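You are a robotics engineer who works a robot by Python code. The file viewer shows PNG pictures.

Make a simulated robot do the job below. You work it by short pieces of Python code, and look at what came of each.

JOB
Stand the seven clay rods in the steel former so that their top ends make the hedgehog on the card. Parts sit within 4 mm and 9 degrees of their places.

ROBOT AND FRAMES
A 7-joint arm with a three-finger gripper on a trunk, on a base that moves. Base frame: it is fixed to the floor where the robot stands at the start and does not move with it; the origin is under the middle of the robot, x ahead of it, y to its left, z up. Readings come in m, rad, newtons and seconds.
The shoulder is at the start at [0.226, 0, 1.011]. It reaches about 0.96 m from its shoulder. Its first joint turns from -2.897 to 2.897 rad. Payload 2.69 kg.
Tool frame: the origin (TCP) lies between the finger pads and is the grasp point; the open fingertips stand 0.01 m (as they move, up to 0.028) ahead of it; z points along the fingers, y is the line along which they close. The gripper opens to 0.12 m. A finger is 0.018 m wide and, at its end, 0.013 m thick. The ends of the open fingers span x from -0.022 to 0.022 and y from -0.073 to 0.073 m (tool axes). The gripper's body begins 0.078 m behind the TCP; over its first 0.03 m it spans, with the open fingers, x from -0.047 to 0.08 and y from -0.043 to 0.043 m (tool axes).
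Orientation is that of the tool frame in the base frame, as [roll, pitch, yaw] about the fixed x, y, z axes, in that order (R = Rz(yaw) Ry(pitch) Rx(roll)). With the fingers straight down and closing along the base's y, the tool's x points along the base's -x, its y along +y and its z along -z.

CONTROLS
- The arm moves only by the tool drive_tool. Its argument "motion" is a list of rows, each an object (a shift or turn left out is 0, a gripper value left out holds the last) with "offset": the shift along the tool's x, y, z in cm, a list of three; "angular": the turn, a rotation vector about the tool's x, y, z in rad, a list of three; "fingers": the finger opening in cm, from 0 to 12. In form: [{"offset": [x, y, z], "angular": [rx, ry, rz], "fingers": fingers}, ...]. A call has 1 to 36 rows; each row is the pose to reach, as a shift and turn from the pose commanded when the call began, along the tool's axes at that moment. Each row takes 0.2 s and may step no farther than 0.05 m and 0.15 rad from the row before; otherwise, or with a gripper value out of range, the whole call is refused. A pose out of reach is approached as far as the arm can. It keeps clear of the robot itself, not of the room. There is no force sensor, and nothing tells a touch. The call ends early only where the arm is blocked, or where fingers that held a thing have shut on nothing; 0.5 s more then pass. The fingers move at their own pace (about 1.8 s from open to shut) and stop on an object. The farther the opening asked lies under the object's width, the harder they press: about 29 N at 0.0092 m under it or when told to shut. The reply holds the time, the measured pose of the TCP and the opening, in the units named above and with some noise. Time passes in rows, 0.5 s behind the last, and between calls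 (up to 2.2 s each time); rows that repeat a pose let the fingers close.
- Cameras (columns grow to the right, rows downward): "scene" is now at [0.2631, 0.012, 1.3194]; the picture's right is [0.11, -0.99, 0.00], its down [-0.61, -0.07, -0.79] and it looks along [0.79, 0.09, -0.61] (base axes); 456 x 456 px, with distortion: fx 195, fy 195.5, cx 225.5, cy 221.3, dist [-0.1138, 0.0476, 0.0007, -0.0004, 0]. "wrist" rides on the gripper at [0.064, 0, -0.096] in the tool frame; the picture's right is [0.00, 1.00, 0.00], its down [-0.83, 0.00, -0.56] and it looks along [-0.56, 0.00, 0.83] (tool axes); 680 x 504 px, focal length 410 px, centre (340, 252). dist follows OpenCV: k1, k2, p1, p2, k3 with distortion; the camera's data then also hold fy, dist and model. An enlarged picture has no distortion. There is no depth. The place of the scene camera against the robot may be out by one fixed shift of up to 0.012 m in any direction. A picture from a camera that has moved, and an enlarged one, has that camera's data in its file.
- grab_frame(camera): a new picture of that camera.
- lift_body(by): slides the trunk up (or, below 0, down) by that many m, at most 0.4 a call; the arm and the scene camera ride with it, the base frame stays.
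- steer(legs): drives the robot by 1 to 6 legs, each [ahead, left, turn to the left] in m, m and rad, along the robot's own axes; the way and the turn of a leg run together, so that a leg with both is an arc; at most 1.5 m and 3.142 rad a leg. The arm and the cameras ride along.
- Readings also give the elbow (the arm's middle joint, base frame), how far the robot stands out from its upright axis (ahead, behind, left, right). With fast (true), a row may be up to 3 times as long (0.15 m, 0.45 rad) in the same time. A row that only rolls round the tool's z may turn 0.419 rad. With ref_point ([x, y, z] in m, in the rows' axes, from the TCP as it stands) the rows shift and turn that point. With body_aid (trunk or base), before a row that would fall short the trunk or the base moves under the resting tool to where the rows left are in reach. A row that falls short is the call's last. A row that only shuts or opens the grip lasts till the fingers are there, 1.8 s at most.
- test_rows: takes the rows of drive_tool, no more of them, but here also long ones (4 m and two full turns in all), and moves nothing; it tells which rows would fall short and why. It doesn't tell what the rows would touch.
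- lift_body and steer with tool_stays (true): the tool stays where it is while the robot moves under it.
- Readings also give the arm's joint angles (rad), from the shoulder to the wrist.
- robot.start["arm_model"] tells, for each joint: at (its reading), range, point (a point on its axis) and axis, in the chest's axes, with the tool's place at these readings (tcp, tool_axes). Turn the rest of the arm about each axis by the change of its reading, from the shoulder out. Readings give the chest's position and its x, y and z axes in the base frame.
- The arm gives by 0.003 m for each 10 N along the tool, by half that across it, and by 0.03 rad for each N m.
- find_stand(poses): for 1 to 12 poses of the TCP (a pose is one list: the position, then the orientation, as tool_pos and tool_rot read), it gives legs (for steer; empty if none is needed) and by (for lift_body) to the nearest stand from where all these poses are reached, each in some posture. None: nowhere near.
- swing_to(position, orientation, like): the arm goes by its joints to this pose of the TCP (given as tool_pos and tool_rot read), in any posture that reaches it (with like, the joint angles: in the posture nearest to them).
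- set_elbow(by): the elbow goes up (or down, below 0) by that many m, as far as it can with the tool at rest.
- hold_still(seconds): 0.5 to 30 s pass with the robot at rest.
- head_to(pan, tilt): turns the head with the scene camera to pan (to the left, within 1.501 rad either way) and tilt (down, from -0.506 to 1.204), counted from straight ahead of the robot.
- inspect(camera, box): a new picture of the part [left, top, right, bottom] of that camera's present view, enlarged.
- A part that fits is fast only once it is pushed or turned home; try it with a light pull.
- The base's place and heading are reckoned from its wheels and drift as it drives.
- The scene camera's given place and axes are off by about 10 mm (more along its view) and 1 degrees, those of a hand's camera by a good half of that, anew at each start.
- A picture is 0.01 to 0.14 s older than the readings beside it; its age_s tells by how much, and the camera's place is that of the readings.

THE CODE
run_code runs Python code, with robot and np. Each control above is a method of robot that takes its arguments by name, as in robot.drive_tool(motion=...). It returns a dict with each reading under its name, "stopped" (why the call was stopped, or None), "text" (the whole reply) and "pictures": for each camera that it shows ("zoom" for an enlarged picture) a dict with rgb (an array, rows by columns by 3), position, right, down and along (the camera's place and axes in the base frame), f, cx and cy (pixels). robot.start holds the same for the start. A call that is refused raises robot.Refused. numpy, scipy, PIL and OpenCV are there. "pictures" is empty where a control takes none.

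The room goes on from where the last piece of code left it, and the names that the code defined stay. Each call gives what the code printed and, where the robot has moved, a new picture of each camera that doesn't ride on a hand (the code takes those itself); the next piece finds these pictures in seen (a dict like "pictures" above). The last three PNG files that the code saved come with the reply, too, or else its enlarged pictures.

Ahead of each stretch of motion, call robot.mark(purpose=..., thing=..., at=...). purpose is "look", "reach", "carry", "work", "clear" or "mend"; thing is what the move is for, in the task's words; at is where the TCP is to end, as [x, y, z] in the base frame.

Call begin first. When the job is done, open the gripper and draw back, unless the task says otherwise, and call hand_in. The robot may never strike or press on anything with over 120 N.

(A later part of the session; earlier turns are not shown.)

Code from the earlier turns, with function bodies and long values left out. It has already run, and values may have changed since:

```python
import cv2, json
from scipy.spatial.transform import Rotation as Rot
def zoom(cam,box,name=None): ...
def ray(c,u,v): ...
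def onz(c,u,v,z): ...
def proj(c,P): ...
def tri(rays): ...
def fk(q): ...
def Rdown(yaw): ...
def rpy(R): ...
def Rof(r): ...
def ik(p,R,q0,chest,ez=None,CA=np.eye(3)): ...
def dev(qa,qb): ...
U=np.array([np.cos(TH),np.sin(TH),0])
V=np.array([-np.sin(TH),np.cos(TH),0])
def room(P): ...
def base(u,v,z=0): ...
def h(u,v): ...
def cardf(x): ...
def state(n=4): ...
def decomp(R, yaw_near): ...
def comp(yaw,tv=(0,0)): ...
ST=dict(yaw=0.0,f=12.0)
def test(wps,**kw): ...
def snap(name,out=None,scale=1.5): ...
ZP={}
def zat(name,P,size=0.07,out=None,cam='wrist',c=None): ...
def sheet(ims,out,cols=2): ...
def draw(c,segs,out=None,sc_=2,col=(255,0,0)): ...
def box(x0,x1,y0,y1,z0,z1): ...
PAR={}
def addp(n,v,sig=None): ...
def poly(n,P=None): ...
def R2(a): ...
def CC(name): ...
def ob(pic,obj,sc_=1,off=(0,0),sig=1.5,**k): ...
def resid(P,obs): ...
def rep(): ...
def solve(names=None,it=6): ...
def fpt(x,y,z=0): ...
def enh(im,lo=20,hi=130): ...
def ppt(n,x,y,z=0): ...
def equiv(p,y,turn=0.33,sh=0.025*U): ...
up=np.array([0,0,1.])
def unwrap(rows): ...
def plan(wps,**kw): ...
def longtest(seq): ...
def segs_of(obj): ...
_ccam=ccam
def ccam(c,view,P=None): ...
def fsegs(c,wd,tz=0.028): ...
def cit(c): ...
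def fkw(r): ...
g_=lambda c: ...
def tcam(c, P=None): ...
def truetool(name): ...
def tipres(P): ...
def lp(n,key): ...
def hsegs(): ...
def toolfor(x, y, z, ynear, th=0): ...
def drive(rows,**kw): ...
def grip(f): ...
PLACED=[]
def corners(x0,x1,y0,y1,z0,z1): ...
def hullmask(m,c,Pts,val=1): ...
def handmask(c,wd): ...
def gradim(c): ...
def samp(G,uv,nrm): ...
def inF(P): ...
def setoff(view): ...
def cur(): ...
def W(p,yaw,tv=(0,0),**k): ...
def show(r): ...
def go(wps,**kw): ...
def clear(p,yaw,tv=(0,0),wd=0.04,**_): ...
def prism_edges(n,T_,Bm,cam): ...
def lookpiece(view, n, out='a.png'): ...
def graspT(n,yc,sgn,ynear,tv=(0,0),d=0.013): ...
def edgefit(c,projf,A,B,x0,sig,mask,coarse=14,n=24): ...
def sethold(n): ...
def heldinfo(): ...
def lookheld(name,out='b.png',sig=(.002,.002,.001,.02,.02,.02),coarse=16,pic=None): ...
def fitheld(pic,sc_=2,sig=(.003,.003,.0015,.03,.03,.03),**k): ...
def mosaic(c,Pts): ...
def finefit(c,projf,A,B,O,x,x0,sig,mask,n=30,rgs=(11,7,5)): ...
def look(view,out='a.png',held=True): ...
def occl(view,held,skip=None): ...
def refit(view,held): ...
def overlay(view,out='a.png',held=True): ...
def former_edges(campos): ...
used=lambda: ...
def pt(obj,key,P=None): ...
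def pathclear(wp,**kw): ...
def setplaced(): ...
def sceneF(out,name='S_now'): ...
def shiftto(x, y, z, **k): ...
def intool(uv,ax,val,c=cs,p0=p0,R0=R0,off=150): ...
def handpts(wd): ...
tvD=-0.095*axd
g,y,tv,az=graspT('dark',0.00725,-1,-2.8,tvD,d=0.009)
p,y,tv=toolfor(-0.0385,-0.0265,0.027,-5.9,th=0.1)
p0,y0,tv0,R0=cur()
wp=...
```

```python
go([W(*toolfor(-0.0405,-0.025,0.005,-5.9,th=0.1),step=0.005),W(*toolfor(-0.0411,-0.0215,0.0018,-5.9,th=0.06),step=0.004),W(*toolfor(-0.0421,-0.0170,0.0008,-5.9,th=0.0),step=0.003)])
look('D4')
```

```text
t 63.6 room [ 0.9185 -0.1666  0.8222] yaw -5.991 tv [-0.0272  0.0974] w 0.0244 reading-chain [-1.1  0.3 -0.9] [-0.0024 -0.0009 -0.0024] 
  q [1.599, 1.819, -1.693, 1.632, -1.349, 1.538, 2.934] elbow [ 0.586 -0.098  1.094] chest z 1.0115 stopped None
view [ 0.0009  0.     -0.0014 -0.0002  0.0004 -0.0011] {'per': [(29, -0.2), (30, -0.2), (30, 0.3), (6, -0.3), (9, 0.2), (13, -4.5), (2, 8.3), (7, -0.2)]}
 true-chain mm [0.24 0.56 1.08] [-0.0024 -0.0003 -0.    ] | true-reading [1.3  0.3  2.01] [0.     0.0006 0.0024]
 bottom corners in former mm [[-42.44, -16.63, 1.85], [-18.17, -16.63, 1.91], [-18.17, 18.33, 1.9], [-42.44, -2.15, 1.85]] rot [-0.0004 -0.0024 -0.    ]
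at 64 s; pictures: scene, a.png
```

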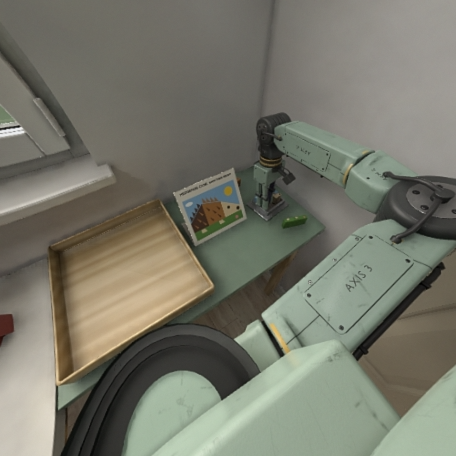

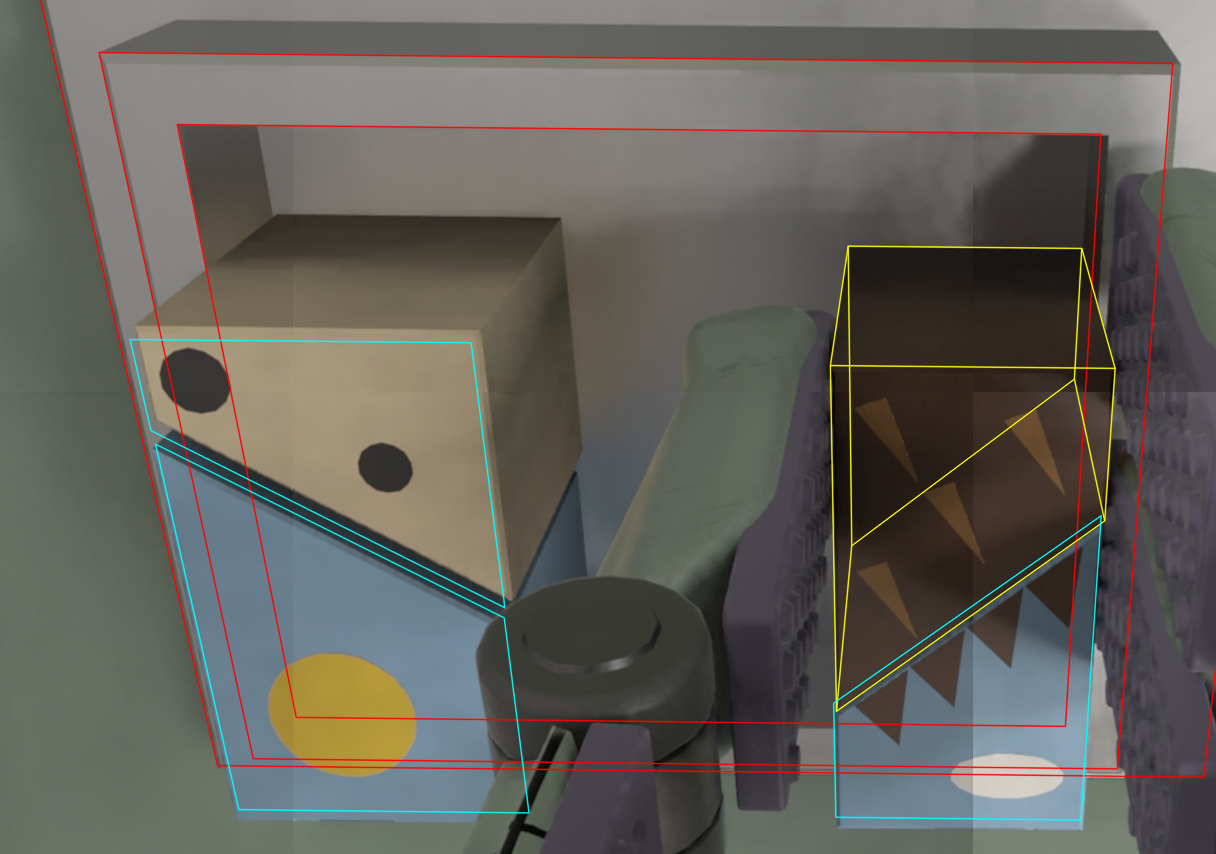

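```python
def occl(view,held,skip=None):
    z=ZP[view+'_former'];m=handmask(z,z['wd']);cc=CC(view+'_former')
    if held: hullmask(m,tcam(z),np.concatenate(hsegs()))
    for o_ in PLACED:
        T_=np.array([pt(o_,'t'+k) for k in 'ABCD']);hullmask(m,cc,np.r_[T_,T_-0.015*up])
    return cv2.dilate(m,np.ones((13,13),np.uint8))
def handmask(c,wd):
    m=np.zeros(c['rgb'].shape[:2],np.uint8);t=tcam(c);a=wd/2
    for x0,x1,sg in [(-.009,.009,-1),(-.022,.022,1)]:
        hullmask(m,t,corners(x0,x1,sg*a,sg*(a+.015),-.015,.028))
        hullmask(m,t,np.r_[corners(x0-.003,x1+.004,sg*a,sg*(a+.022),-.028,-.004),corners(x0,x1,sg*.012,sg*.04,-.075,-.07)])
    hullmask(m,t,corners(-.04,.034,-.05,.05,-.08,-.077))
    return m
def refit(view,held):
    z=ZP[view+'_former'];PAR['v_'+view]=np.zeros(6);m=occl(view,held);A,B,O=former_edges(CC(view)['position']);sig=np.array([.002]*3+[.002]*3)
    zs=dict(z);zs.update(rgb=cv2.resize(z['rgb'],None,fx=.25,fy=.25,interpolation=cv2.INTER_AREA),f=z['f']/4,cx=(z['cx']+.5)/4-.5,cy=(z['cy']+.5)/4-.5)
    pf=lambda z_:(lambda x,P_:proj(_ccam(z_,view,{'wc':PAR['wc'],'v_'+view:x}),P_))
    x,info=edgefit(zs,pf(zs),A,B,np.zeros(6),sig,m[::4,::4],coarse=8)
    M=np.stack([z['right'],z['down'],z['along']],1);d=M.T@(fpt(0,0,.018)-z['position']);d/=np.linalg.norm(d);res=[]
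    for k in (0,0.0008,0.0016):
        x2,info=finefit(z,pf(z),A,B,O,x+np.r_[k*d,0,0,0],np.zeros(6),sig,m,n=40)
        res.append((sum(np.sqrt(n_)*np.exp(-(e/1.2)**2) for n_,e in info['per']),x2,info))
    _,x,info=max(res,key=lambda t:t[0]);PAR['v_'+view]=x;print('view',x,info)
refit('D4',True);setoff('D4');overlay('D4','b.png');setplaced()
p0,y0,tv0,R0=cur();ST['hold']=False
g,y,tv,az=graspT('orange',0.014,1,-5.65,d=0.008);print(room(g),y,clear(g,y,tv))
wp=[W(p0+0.028*up,y0,tv0,step=0.02),W(base(1.0,-0.168,0.862),y-0.15,f=4.2),W(g+0.024*up,y,f=4.2,step=0.03)]
assert pathclear(wp)>8
robot.mark(purpose='clear',thing='dark rod of the hedgehog\'s rear',at=(p0+0.028*up).tolist())
grip(3.2)
robot.mark(purpose='reach',thing='orange body rod',at=g.tolist())
go(wp);lookpiece('O1','orange')
```

```text
view [ 0.0004 -0.0003 -0.0002  0.0001  0.0001 -0.0013] {'per': [(40, 0.3), (40, -0.2), (40, -0.0), (8, 0.3), (12, 0.5), (40, -3.8), (1, 6.7), (9, 0.0), (4, 0.0), (10, -8.8)]}
 true-chain mm [ 0.4  -0.48 -1.21] [-0.0004  0.0002  0.0001] | true-reading [ 1.69 -0.19  0.8 ] [-0.0004  0.0008  0.0025]
 bottom corners in former mm [[-41.85, -16.41, 0.65], [-17.58, -16.41, 0.71], [-17.58, 18.56, 0.69], [-41.85, -1.93, 0.64]] rot [-0.0007 -0.0027  0.    ]
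[ 1.0827 -0.1503  0.8146] -5.6507915438801755 {'body': [112, 28, 42], 'cam': [110, 112, 76], 'fing': [123, 44, 52], 'wrist': [105, 19, 82]}
8 rows; least clearance mm (right wall, back wall, card) {'body': [96, 28, 32], 'cam': [102, 112, 77], 'fing': [103, 43, 28], 'wrist': [88, 19, 96]}
t 64.2 room [ 0.9192 -0.1666  0.8221] yaw -5.991 tv [-0.03    0.0973] w 0.0319 reading-chain [-1.6  0.3 -0.8] [ 0.0052 -0.0024 -0.0019] 
  q [1.6, 1.817, -1.691, 1.632, -1.347, 1.536, 2.93] elbow [ 0.588 -0.101  1.094] chest z 1.0115 stopped None
t 66.3 room [ 1.0827 -0.1503  0.8386] yaw -5.651 tv [0. 0.] w 0.0417 reading-chain [-1.6 -0.4 -1.3] [ 0.0064 -0.0027 -0.0058] 
  q [1.203, 1.761, -1.676, 1.19, -1.347, 1.541, 2.566] elbow [ 0.727 -0.08   1.076] chest z 1.0115 stopped None
rod moved by [ 0.0005 -0.0008  0.0002 -0.0031] {'n': 89, 'of': 98, 'rms': 0.34, 'shift': [-7.0, 0.0], 'per': [14, 14, 8, 14, 11, 14, 14]}
 true-chain mm [-0.64 -1.24  0.56] [ 0.0085 -0.0036 -0.0008] | true-reading [ 1.   -0.8   1.81] [ 0.002  -0.0009  0.005 ]
at 66 s; pictures: scene, b.png, a.png
```

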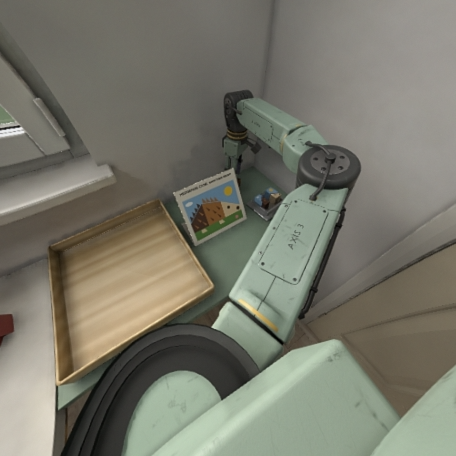

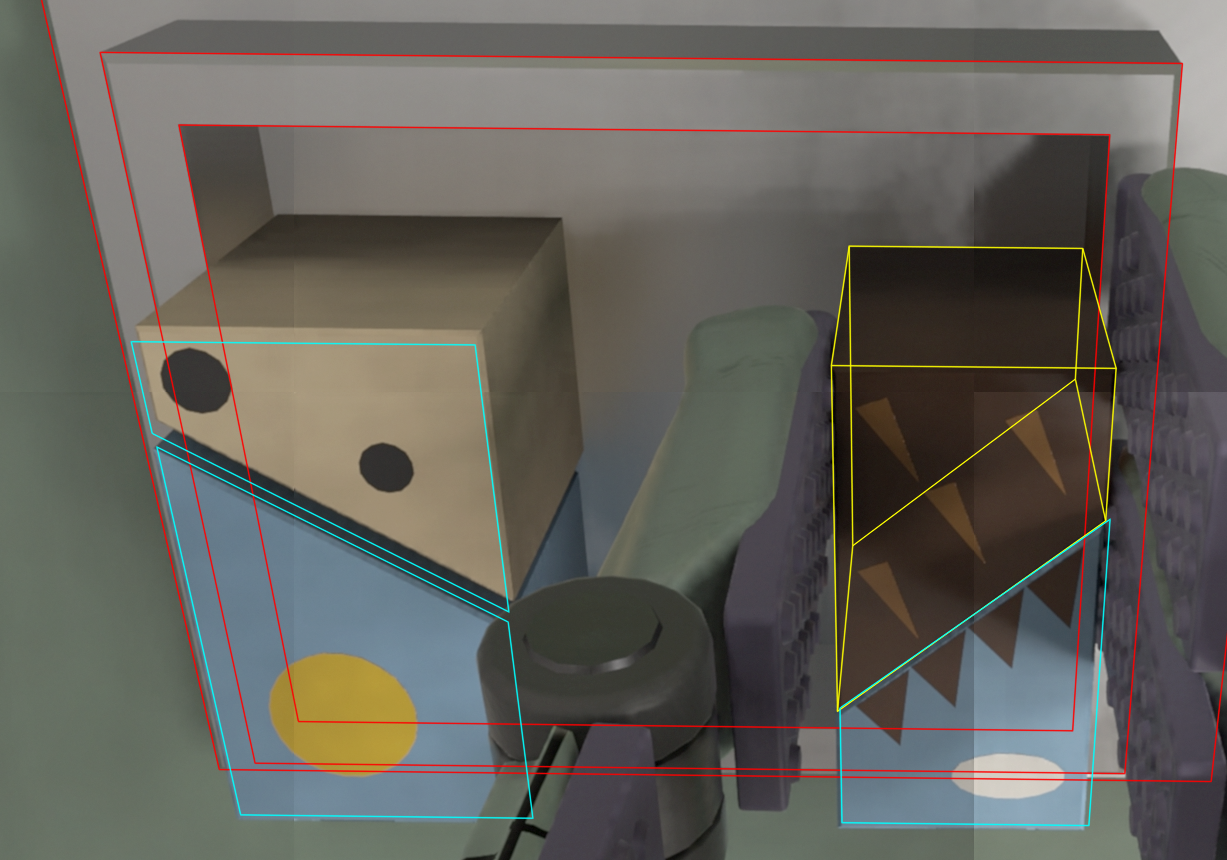

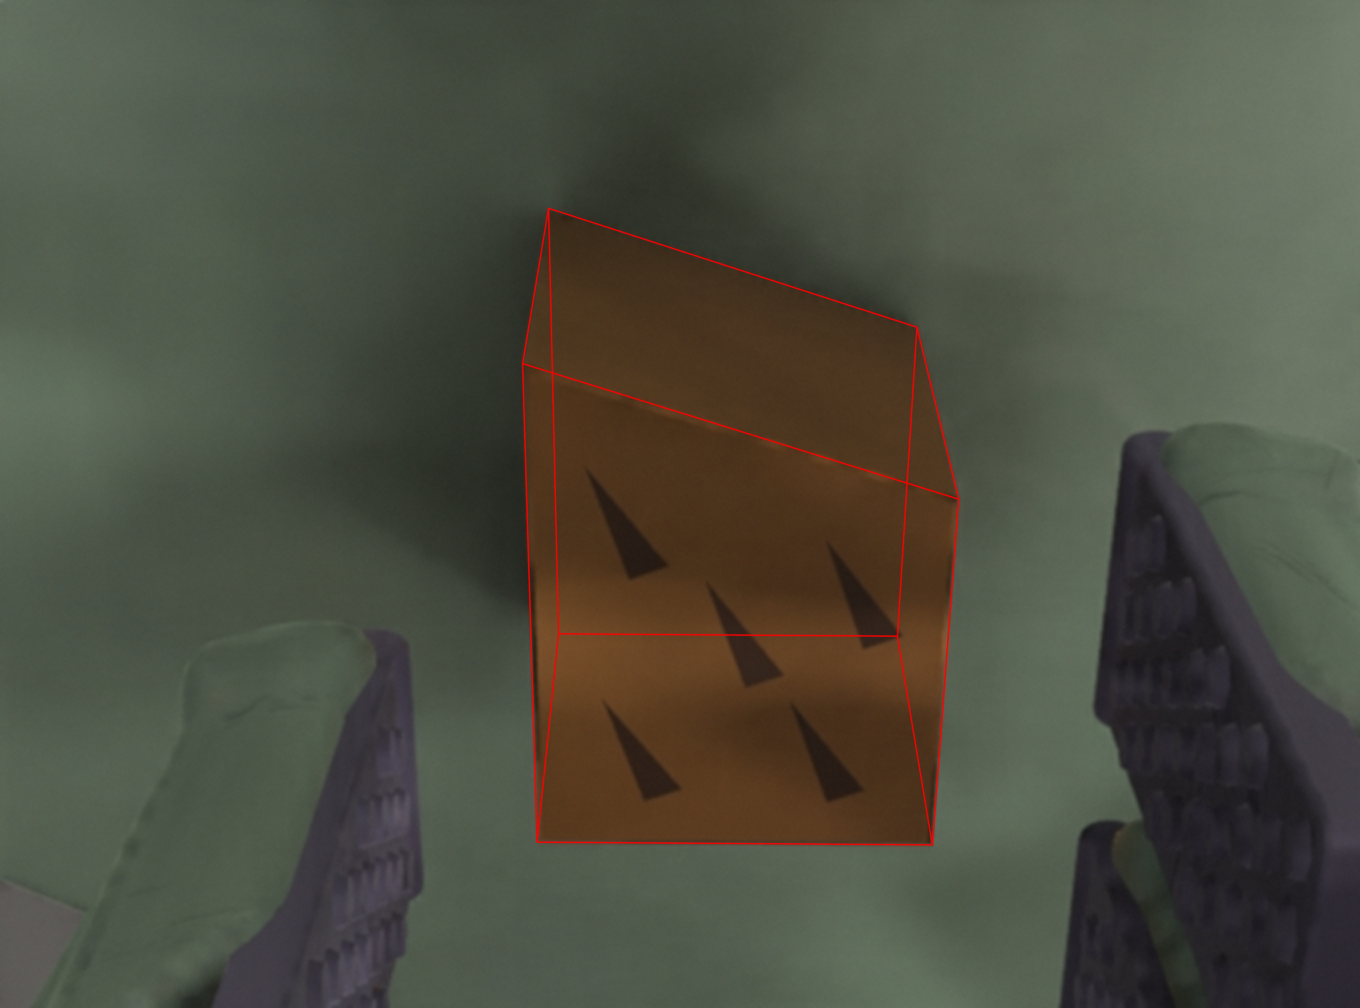

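```python
g,y,tv,az=graspT('orange',0.014,1,-5.65,d=0.007)
go([W(g,y,tv,f=3.5,step=0.013)])
r=grip(2.35);assert 0.027<r['gripper_width']<0.030
sethold('orange');lookheld('O2_h',None);ST['hold']=True
p,y,tv=toolfor(-0.0169,-0.018,0.042,-2.85);p0,y0,tv0,R0=cur()
wp=[W(p0+0.025*up,y0,tv0,step=0.025),W(base(1.04,-0.172,0.875),y0+0.6),W(base(0.95,-0.192,0.878),y-0.7),W(p,y,tv,step=0.03)]
assert pathclear(wp)>12
robot.mark(purpose='carry',thing='orange body rod',at=toolfor(-0.0169,-0.018,0.008,-2.85)[0].tolist())
go(wp)
lookheld('O3_h',sig=(.001,.001,.0005,.01,.01,.01));look('O3')
```

```text
t 67.5 room [ 1.0831 -0.1511  0.8156] yaw -5.654 tv [0. 0.] w 0.0342 reading-chain [ 0.9  0.1 -0.2] [ 0.0001 -0.0012 -0.0027] 
  q [1.196, 1.735, -1.7, 1.194, -1.372, 1.511, 2.573] elbow [ 0.73  -0.08   1.064] chest z 1.0115 stopped None
t 68.1 room [ 1.0831 -0.1511  0.8156] yaw -5.654 tv [0. 0.] w 0.0282 reading-chain [ 0.8 -0.   0.2] [ 0.0001 -0.0012 -0.0027] 
  q [1.196, 1.735, -1.7, 1.194, -1.37, 1.511, 2.573] elbow [ 0.73  -0.08   1.064] chest z 1.0115 stopped None
held moved [ 0.0004 -0.0001  0.0008 -0.0012 -0.0009  0.0001] {'n': 88, 'of': 98, 'rms': 0.36, 'shift': [-1.0, -6.0], 'per': [14, 9, 12, 14, 12, 13, 14]}
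 held rot [-0.0012 -0.0009  0.0001] top [[-13.6, -14.3, 21.8], [-13.6, 14.1, 21.7], [12.6, 14.1, 21.8], [21.5, -14.3, 21.8]]
23 rows; least clearance mm (right wall, back wall, card) {'body': [70, 27, 43], 'cam': [45, 112, 77], 'fing': [82, 47, 44], 'wrist': [62, 18, 97]}
t 73.2 room [ 0.9248 -0.1934  0.8659] yaw -2.853 tv [ 0.0014 -0.0005] w 0.0282 reading-chain [0.4 0.8 0.9] [-0.0039 -0.0002 -0.0084] 
  q [1.634, 1.707, -1.48, 1.562, -1.438, 1.662, -0.264] elbow [ 0.575 -0.102  1.066] chest z 1.012 stopped None
held moved [ 0.     -0.      0.     -0.0002 -0.0022  0.0003] {'n': 92, 'of': 98, 'rms': 0.45, 'shift': [0.0, -16.0], 'per': [14, 10, 14, 14, 13, 14, 13]}
 held rot [-0.0015 -0.0031  0.0004] top [[-13.6, -14.3, 21.8], [-13.6, 14.1, 21.7], [12.6, 14.1, 21.8], [21.6, -14.3, 21.9]]
view [ 0.0003 -0.0003 -0.0019  0.0003 -0.      0.0003] {'per': [(3, 0.7), (29, -0.0), (15, -0.0), (40, -9.5), (39, -0.0), (37, 0.0), (40, -5.7)]}
 true-chain mm [0.88 1.43 0.6 ] [-0.0055  0.0008 -0.0026] | true-reading [ 0.49  0.61 -0.34] [-0.0015  0.0011  0.0059]
 bottom corners in former mm [[-17.77, -16.88, 42.56], [10.6, -16.96, 42.71], [10.68, 9.26, 42.59], [-17.67, 18.24, 42.4]] rot [-0.0046 -0.0052 -0.0028]
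at 73 s; pictures: scene, b.png, a.png
```

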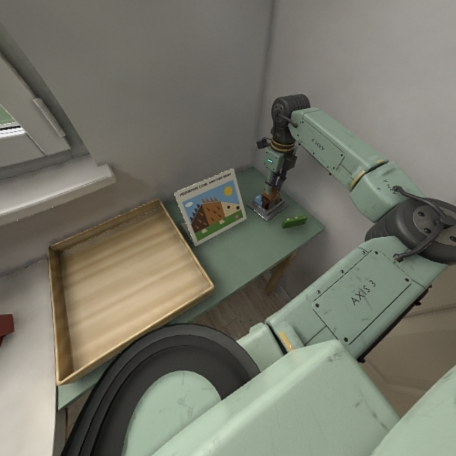

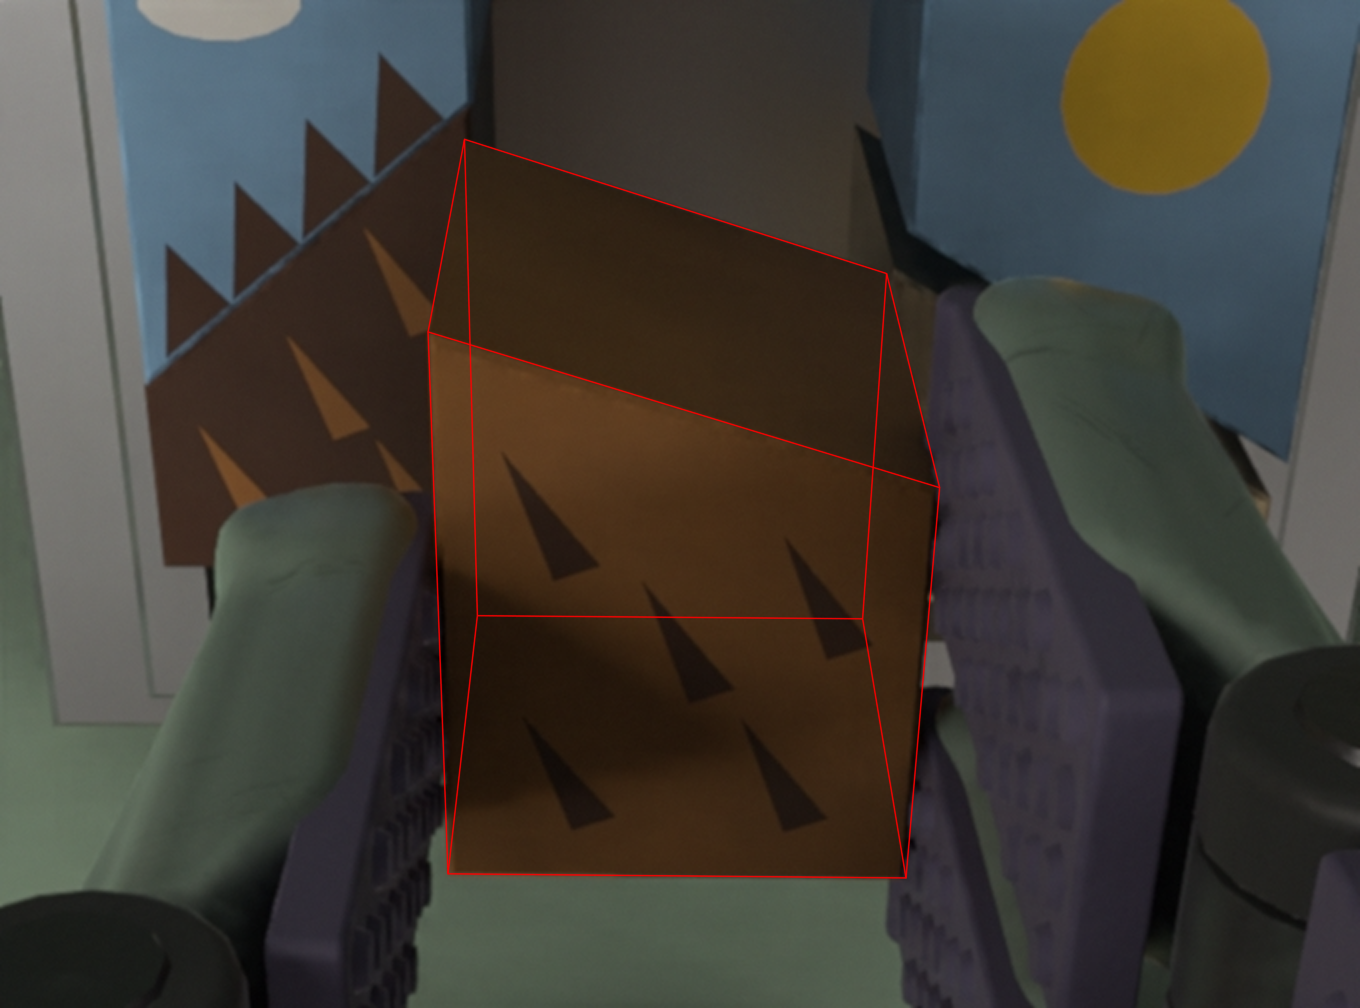

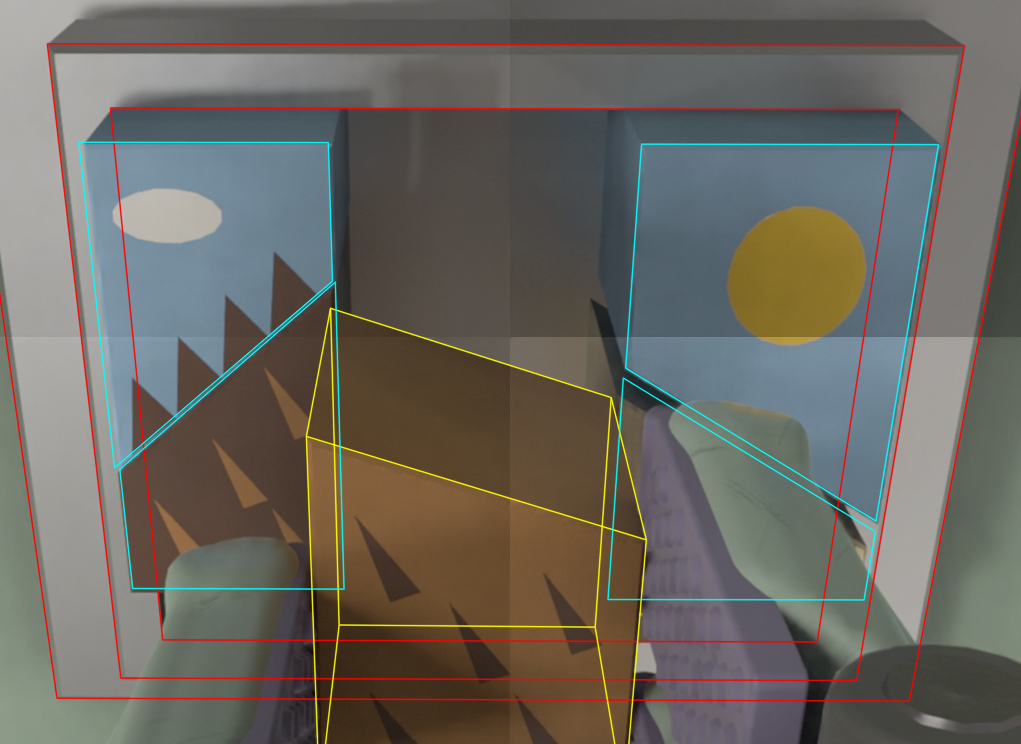

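```python
def fitplaced(view,o_,held=True,coarse=6):
    z=ZP[view+'_former'];cc=CC(view+'_former');m=handmask(z,z['wd'])
    if held: hullmask(m,tcam(z),np.concatenate(hsegs()))
    m=cv2.dilate(m,np.ones((9,9),np.uint8))
    T_=[pt(o_,'t'+k) for k in 'ABCD'];ctr=np.mean(T_,0);A=T_;B=T_[1:]+T_[:1];O=[np.cross(b-a,up)/np.linalg.norm(b-a) for a,b in zip(A,B)]
    mv=lambda x,P_:Rot.from_euler('z',x[2]).apply(P_-ctr)+ctr+np.r_[x[:2],0];sig=np.array([.001,.001,.02])
    x,info=edgefit(z,lambda x,P_:proj(cc,mv(x,P_)),A,B,np.zeros(3),sig,m,coarse=coarse)
    x,info=finefit(z,lambda x,P_:proj(cc,mv(x,P_)),A,B,O,x,np.zeros(3),sig,m,n=20,rgs=(5,4))
    o=PAR['po_'+o_];PAR['po_'+o_]=np.r_[mv(x,np.r_[o[:2],0])[:2],o[2]+x[2]]
    print(o_,[(inF(pt(o_,'t'+k))[:2]*1000).round(2).tolist() for k in 'ABCD'],info)
fitplaced('D4','tan#f',False,18)
for o_ in ('cloud#f','dark#f','sun#f'): fitplaced('O3',o_)
go([W(*toolfor(-0.0169,-0.0178,0.0392,-2.85),step=0.003),W(*toolfor(-0.0169,-0.0178,0.0368,-2.85),step=0.003)])
look('O4')
def near(name,P,size=0.05,out='b.png'):
    z=zat(name,P,size,c=CC(name.split('_')[0]));z2=dict(z);z2['rgb']=(255*(z['rgb']/255.)**0.6).astype(np.uint8);draw(z2,[],out)
near('O4_n',fpt(-0.003,0.012,0.035),0.035)
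```

```text
tan#f [[12.0, -18.88], [41.43, -18.99], [41.47, -10.49], [12.1, 7.27]] {'per': [(20, 0.6), (20, -0.5), (16, 1.3), (8, -0.5)]}
cloud#f [[-41.95, -1.89], [-17.44, 18.55], [-17.47, 32.06], [-42.01, 32.01]] {'per': [(20, -0.7), (20, -0.0), (20, 0.0), (20, -0.1)]}
dark#f [[-42.08, -16.15], [-17.81, -16.19], [-17.76, 18.78], [-42.06, -1.67]] {'per': [(1, 1.3), (20, 0.1), (20, 0.0)]}
sun#f [[12.89, 9.57], [42.03, -7.82], [42.02, 32.06], [12.88, 32.05]] {'per': [(4, 1.4), (19, 5.7), (20, 0.1), (20, 0.1)]}
t 74.1 room [ 0.9249 -0.1934  0.8607] yaw -2.853 tv [ 0.0023 -0.0025] w 0.0282 reading-chain [-0.6 -1.3 -0.7] [ 0.0009 -0.0028 -0.0057] 
  q [1.639, 1.698, -1.485, 1.56, -1.44, 1.653, -0.272] elbow [ 0.574 -0.108  1.059] chest z 1.012 stopped None
view [-0.0005  0.      0.0007  0.0002 -0.0002  0.001 ] {'per': [(27, 0.7), (29, -0.3), (40, 0.0), (40, -10.0), (39, -0.2), (39, 0.1), (39, -5.4)]}
 true-chain mm [-0.28 -0.91  0.45] [ 0.0027 -0.0012 -0.0011] | true-reading [0.34 0.4  1.13] [0.0018 0.0016 0.0046]
 bottom corners in former mm [[-16.25, -18.2, 37.25], [12.13, -18.24, 37.19], [12.16, 7.98, 37.24], [-16.21, 16.91, 37.32]] rot [ 0.0019  0.0023 -0.0011]
at 74 s; pictures: scene, a.png, b.png
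```

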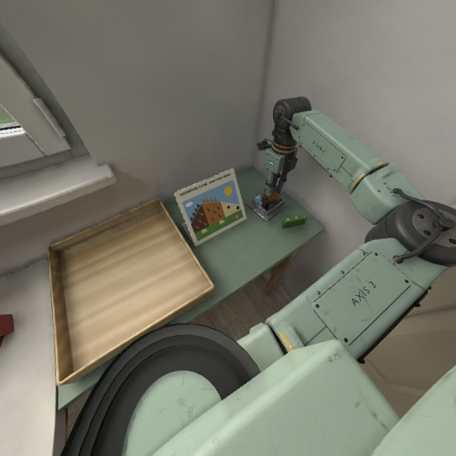

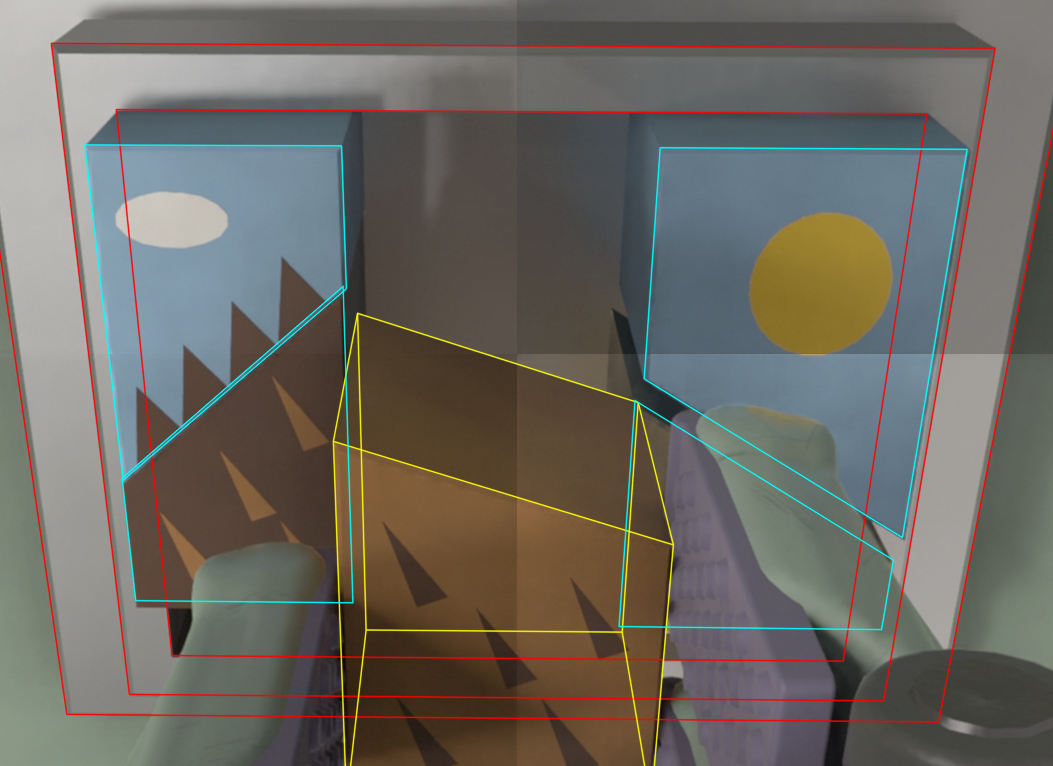

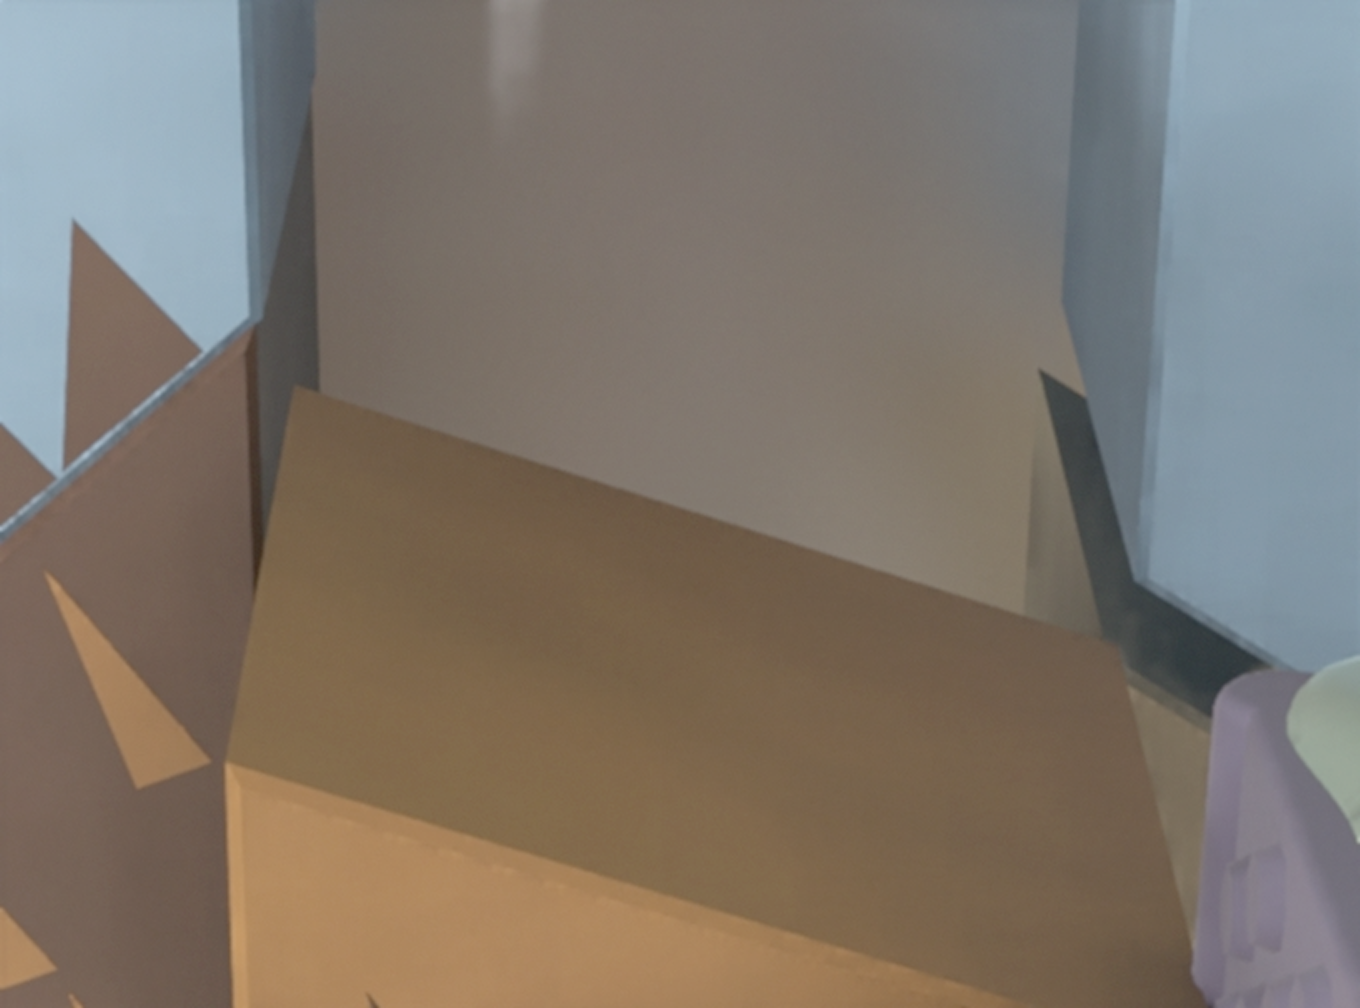

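```python
go([shiftto(-0.0169,-0.018,0.0359,step=0.003)])
look('O5',None);near('O5_n',fpt(-0.003,0.012,0.035),0.035)
```

```text
t 74.7 room [ 0.9246 -0.1936  0.8598] yaw -2.854 tv [ 0.005  -0.0037] w 0.0282 reading-chain [-0.2  0.2 -1.5] [-0.0018 -0.0016 -0.0046] 
  q [1.637, 1.696, -1.487, 1.564, -1.442, 1.651, -0.271] elbow [ 0.576 -0.103  1.062] chest z 1.0119 stopped None
view [-0.0013 -0.0014  0.0007  0.0002 -0.0006  0.0009] {'per': [(27, 0.5), (28, -0.3), (14, 0.0), (40, -10.0), (39, 0.0), (30, 0.3), (39, -5.7)]}
 true-chain mm [ 0.53  0.61 -0.22] [-0.001  -0.      0.0007] | true-reading [0.69 0.4  1.26] [0.0008 0.0016 0.0053]
 bottom corners in former mm [[-17.29, -17.33, 35.67], [11.09, -17.34, 35.63], [11.1, 8.88, 35.68], [-17.27, 17.79, 35.73]] rot [ 0.0016  0.0013 -0.0004]
at 75 s; pictures: scene, b.png
```

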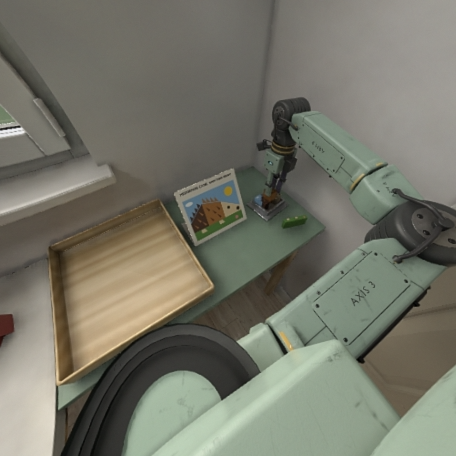

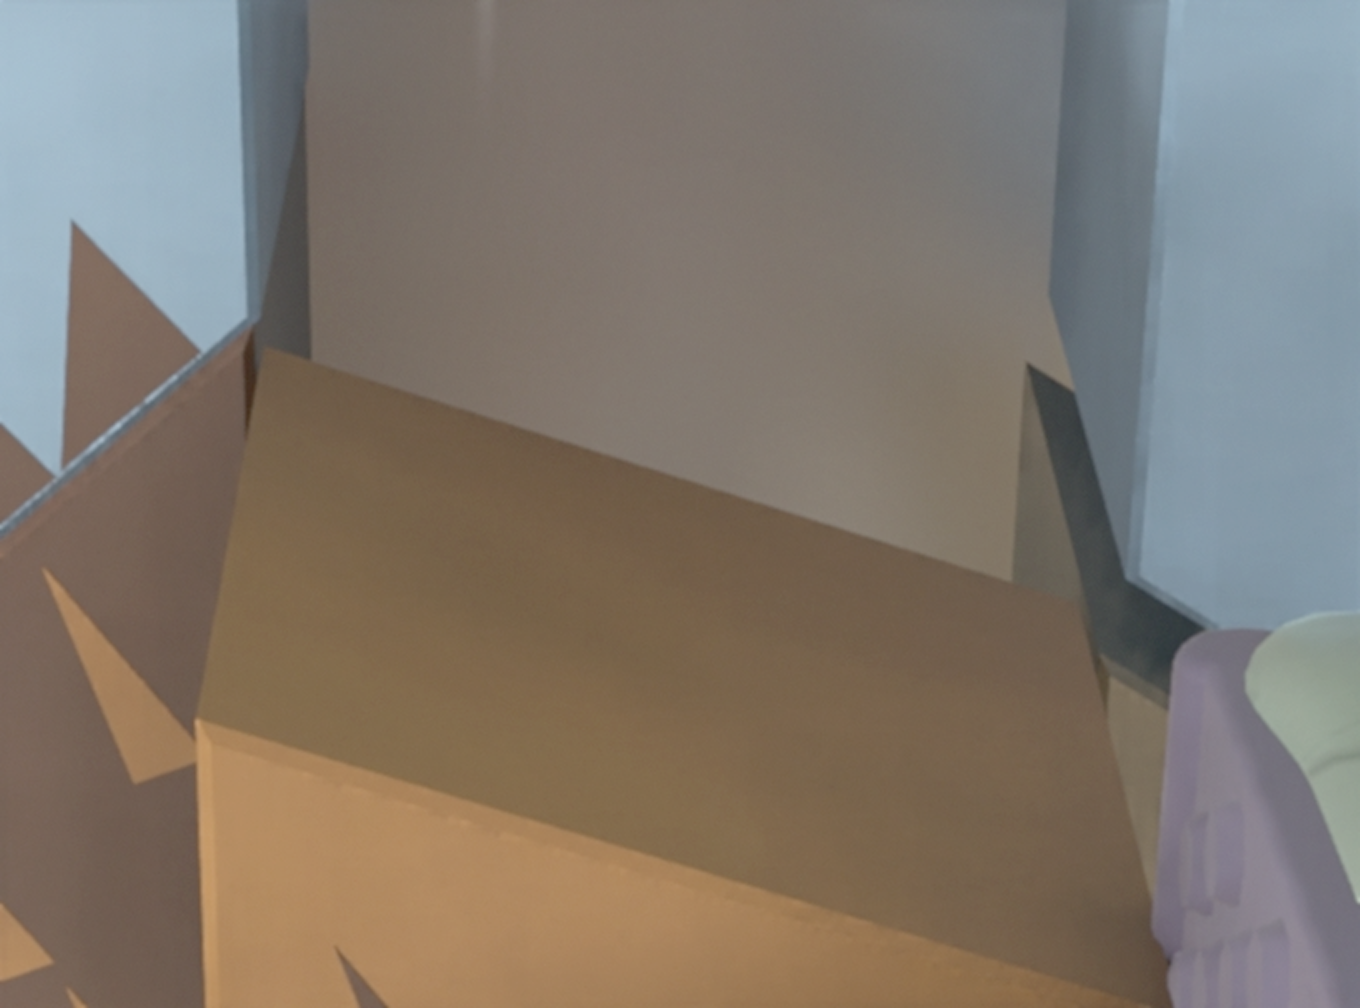

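```python
go([shiftto(-0.0171,-0.0175,0.0325,step=0.002)])
lookheld('O6_h',None,sig=(.001,.001,.001,.01,.01,.01),coarse=5);look('O6')
```

```text
t 75.5 room [ 0.9251 -0.1933  0.8564] yaw -2.853 tv [ 0.004  -0.0037] w 0.0282 reading-chain [-0.8  0.9 -0.6] [-0.0008 -0.0016 -0.0053] 
  q [1.641, 1.691, -1.491, 1.569, -1.447, 1.646, -0.267] elbow [ 0.573 -0.107  1.056] chest z 1.012 stopped None
held moved [ 0.      0.     -0.0001 -0.0007 -0.0003  0.0001] {'n': 90, 'of': 98, 'rms': 0.48, 'shift': [0.0, 0.0], 'per': [14, 10, 14, 14, 12, 14, 12]}
 held rot [-0.0022 -0.0034  0.0005] top [[-13.5, -14.3, 21.7], [-13.5, 14.1, 21.6], [12.7, 14.1, 21.7], [21.6, -14.3, 21.8]]
view [ 0.0004 -0.0016 -0.0013  0.0006 -0.0003  0.0007] {'per': [(3, 0.7), (28, -0.0), (14, 0.2), (40, -10.0), (39, -0.2), (37, 0.1), (38, -5.5)]}
 true-chain mm [-0.66  0.42 -0.33] [0.0001 0.0019 0.    ] | true-reading [ 0.13 -0.49  0.25] [0.0009 0.0034 0.0053]
 bottom corners in former mm [[-17.71, -18.09, 32.24], [10.67, -18.1, 32.21], [10.68, 8.12, 32.19], [-17.69, 17.03, 32.23]] rot [-0.0005  0.0013 -0.0005]
at 76 s; pictures: scene, a.png
```

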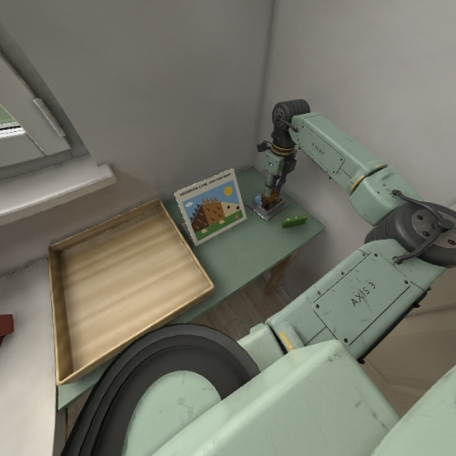

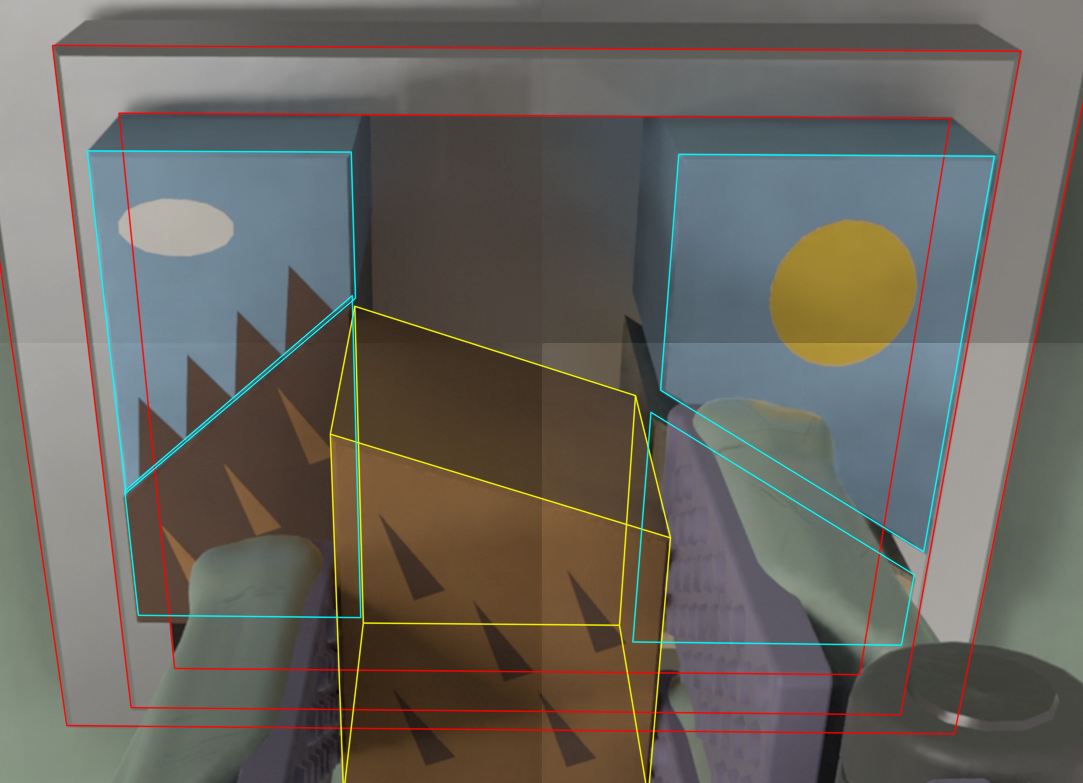

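```python
go([shiftto(-0.0170,-0.0178,0.026,step=0.005),shiftto(-0.0169,-0.0178,0.0081,step=0.007)])
look('O7')
```

```text
t 76.9 room [ 0.9249 -0.1935  0.8319] yaw -2.853 tv [ 0.0042 -0.0019] w 0.0282 reading-chain [-0.7 -0.5  0.8] [-0.0015 -0.0015 -0.0053] 
  q [1.641, 1.663, -1.52, 1.574, -1.475, 1.616, -0.267] elbow [ 0.573 -0.105  1.047] chest z 1.012 stopped None
view [ 0.0003 -0.002   0.0004  0.0006 -0.      0.0003] {'per': [(14, 2.1), (3, 0.9), (24, -0.2), (15, 0.2), (40, -11.5), (40, -0.1), (32, -0.0), (33, -6.5)]}
 true-chain mm [ 0.13 -0.68  1.27] [-0.0016 -0.0015 -0.0008] | true-reading [ 0.86 -0.16  0.5 ] [-0.0001 -0.      0.0045]
 bottom corners in former mm [[-16.12, -17.79, 9.35], [12.26, -17.83, 9.37], [12.29, 8.38, 9.39], [-16.07, 17.32, 9.37]] rot [ 0.0005 -0.0007 -0.0013]
at 77 s; pictures: scene, a.png
```

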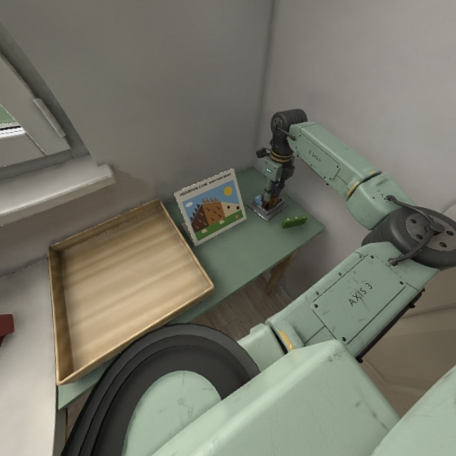

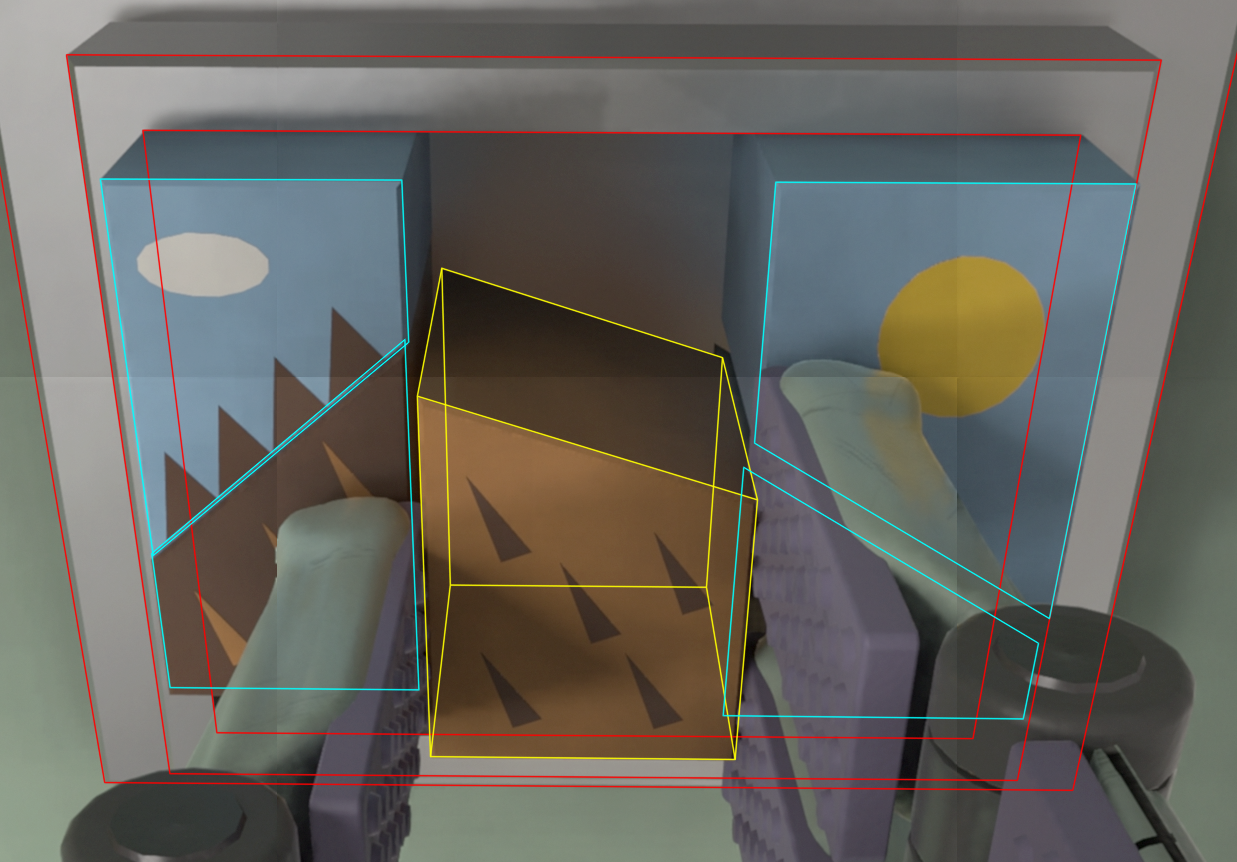

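```python
go([shiftto(-0.0167,-0.0178,0.0076,step=0.004)]);setplaced()
p0,y0,tv0,R0=cur();ST['hold']=False
robot.mark(purpose='clear',thing='orange body rod',at=(p0+0.025*up).tolist())
grip(3.3)
go([W(p0+0.025*up,y0,tv0,step=0.02,f=4.0)])
look('O8',held=False)
g,y,tv,az=graspT('mid',-0.0095,1,-1.75,d=0.007);print(room(g),y,clear(g,y,tv))
for tl in (0.03,0.06): 
    g,y,tv,az=graspT('mid',-0.0095,1,-1.75,-tl*V[:2],d=0.007);print(tl,clear(g,y,tv))
```

```text
t 77.4 room [ 0.9249 -0.1936  0.8314] yaw -2.854 tv [ 0.0025 -0.0034] w 0.0282 reading-chain [-0.7 -0.3  1.3] [-0.002  -0.0006 -0.0045] 
  q [1.641, 1.663, -1.522, 1.576, -1.477, 1.616, -0.267] elbow [ 0.573 -0.105  1.047] chest z 1.0121 stopped None
t 78.0 room [ 0.9249 -0.1936  0.8314] yaw -2.854 tv [ 0.0025 -0.0034] w 0.0328 reading-chain [-0.9 -0.9  0.6] [-0.0014  0.0017 -0.0055] 
  q [1.639, 1.653, -1.51, 1.578, -1.489, 1.63, -0.264] elbow [ 0.576 -0.109  1.045] chest z 1.0115 stopped None
t 79.0 room [ 0.9249 -0.1936  0.8564] yaw -2.854 tv [ 0.0025 -0.0034] w 0.04 reading-chain [-1.   0.4 -2.5] [ 0.0014 -0.0007 -0.0025] 
  q [1.639, 1.681, -1.482, 1.567, -1.457, 1.656, -0.269] elbow [ 0.576 -0.105  1.053] chest z 1.0115 stopped None
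view [-0.0011 -0.001   0.0001  0.0007 -0.0001  0.0007] {'per': [(26, 0.3), (22, 1.0), (19, -0.2), (21, 0.2), (27, -0.8), (15, 0.3), (40, -10.0), (39, 0.3), (28, -0.2), (36, -6.1)]}
 true-chain mm [-0.27  0.65 -1.76] [ 0.001  -0.0011  0.0009] | true-reading [0.74 0.27 0.77] [-0.0004 -0.0004  0.0034]
[ 1.0873 -0.073   0.8156] -1.7480554059876086 {'body': [192, 22, 26], 'cam': [284, 36, 76], 'fing': [205, 26, 42], 'wrist': [183, 15, 77]}
0.03 {'body': [192, 25, 22], 'cam': [284, 40, 72], 'fing': [205, 27, 40], 'wrist': [183, 21, 74]}
0.06 {'body': [192, 29, 18], 'cam': [284, 43, 68], 'fing': [205, 28, 38], 'wrist': [183, 27, 71]}
at 79 s; pictures: scene, a.png
```

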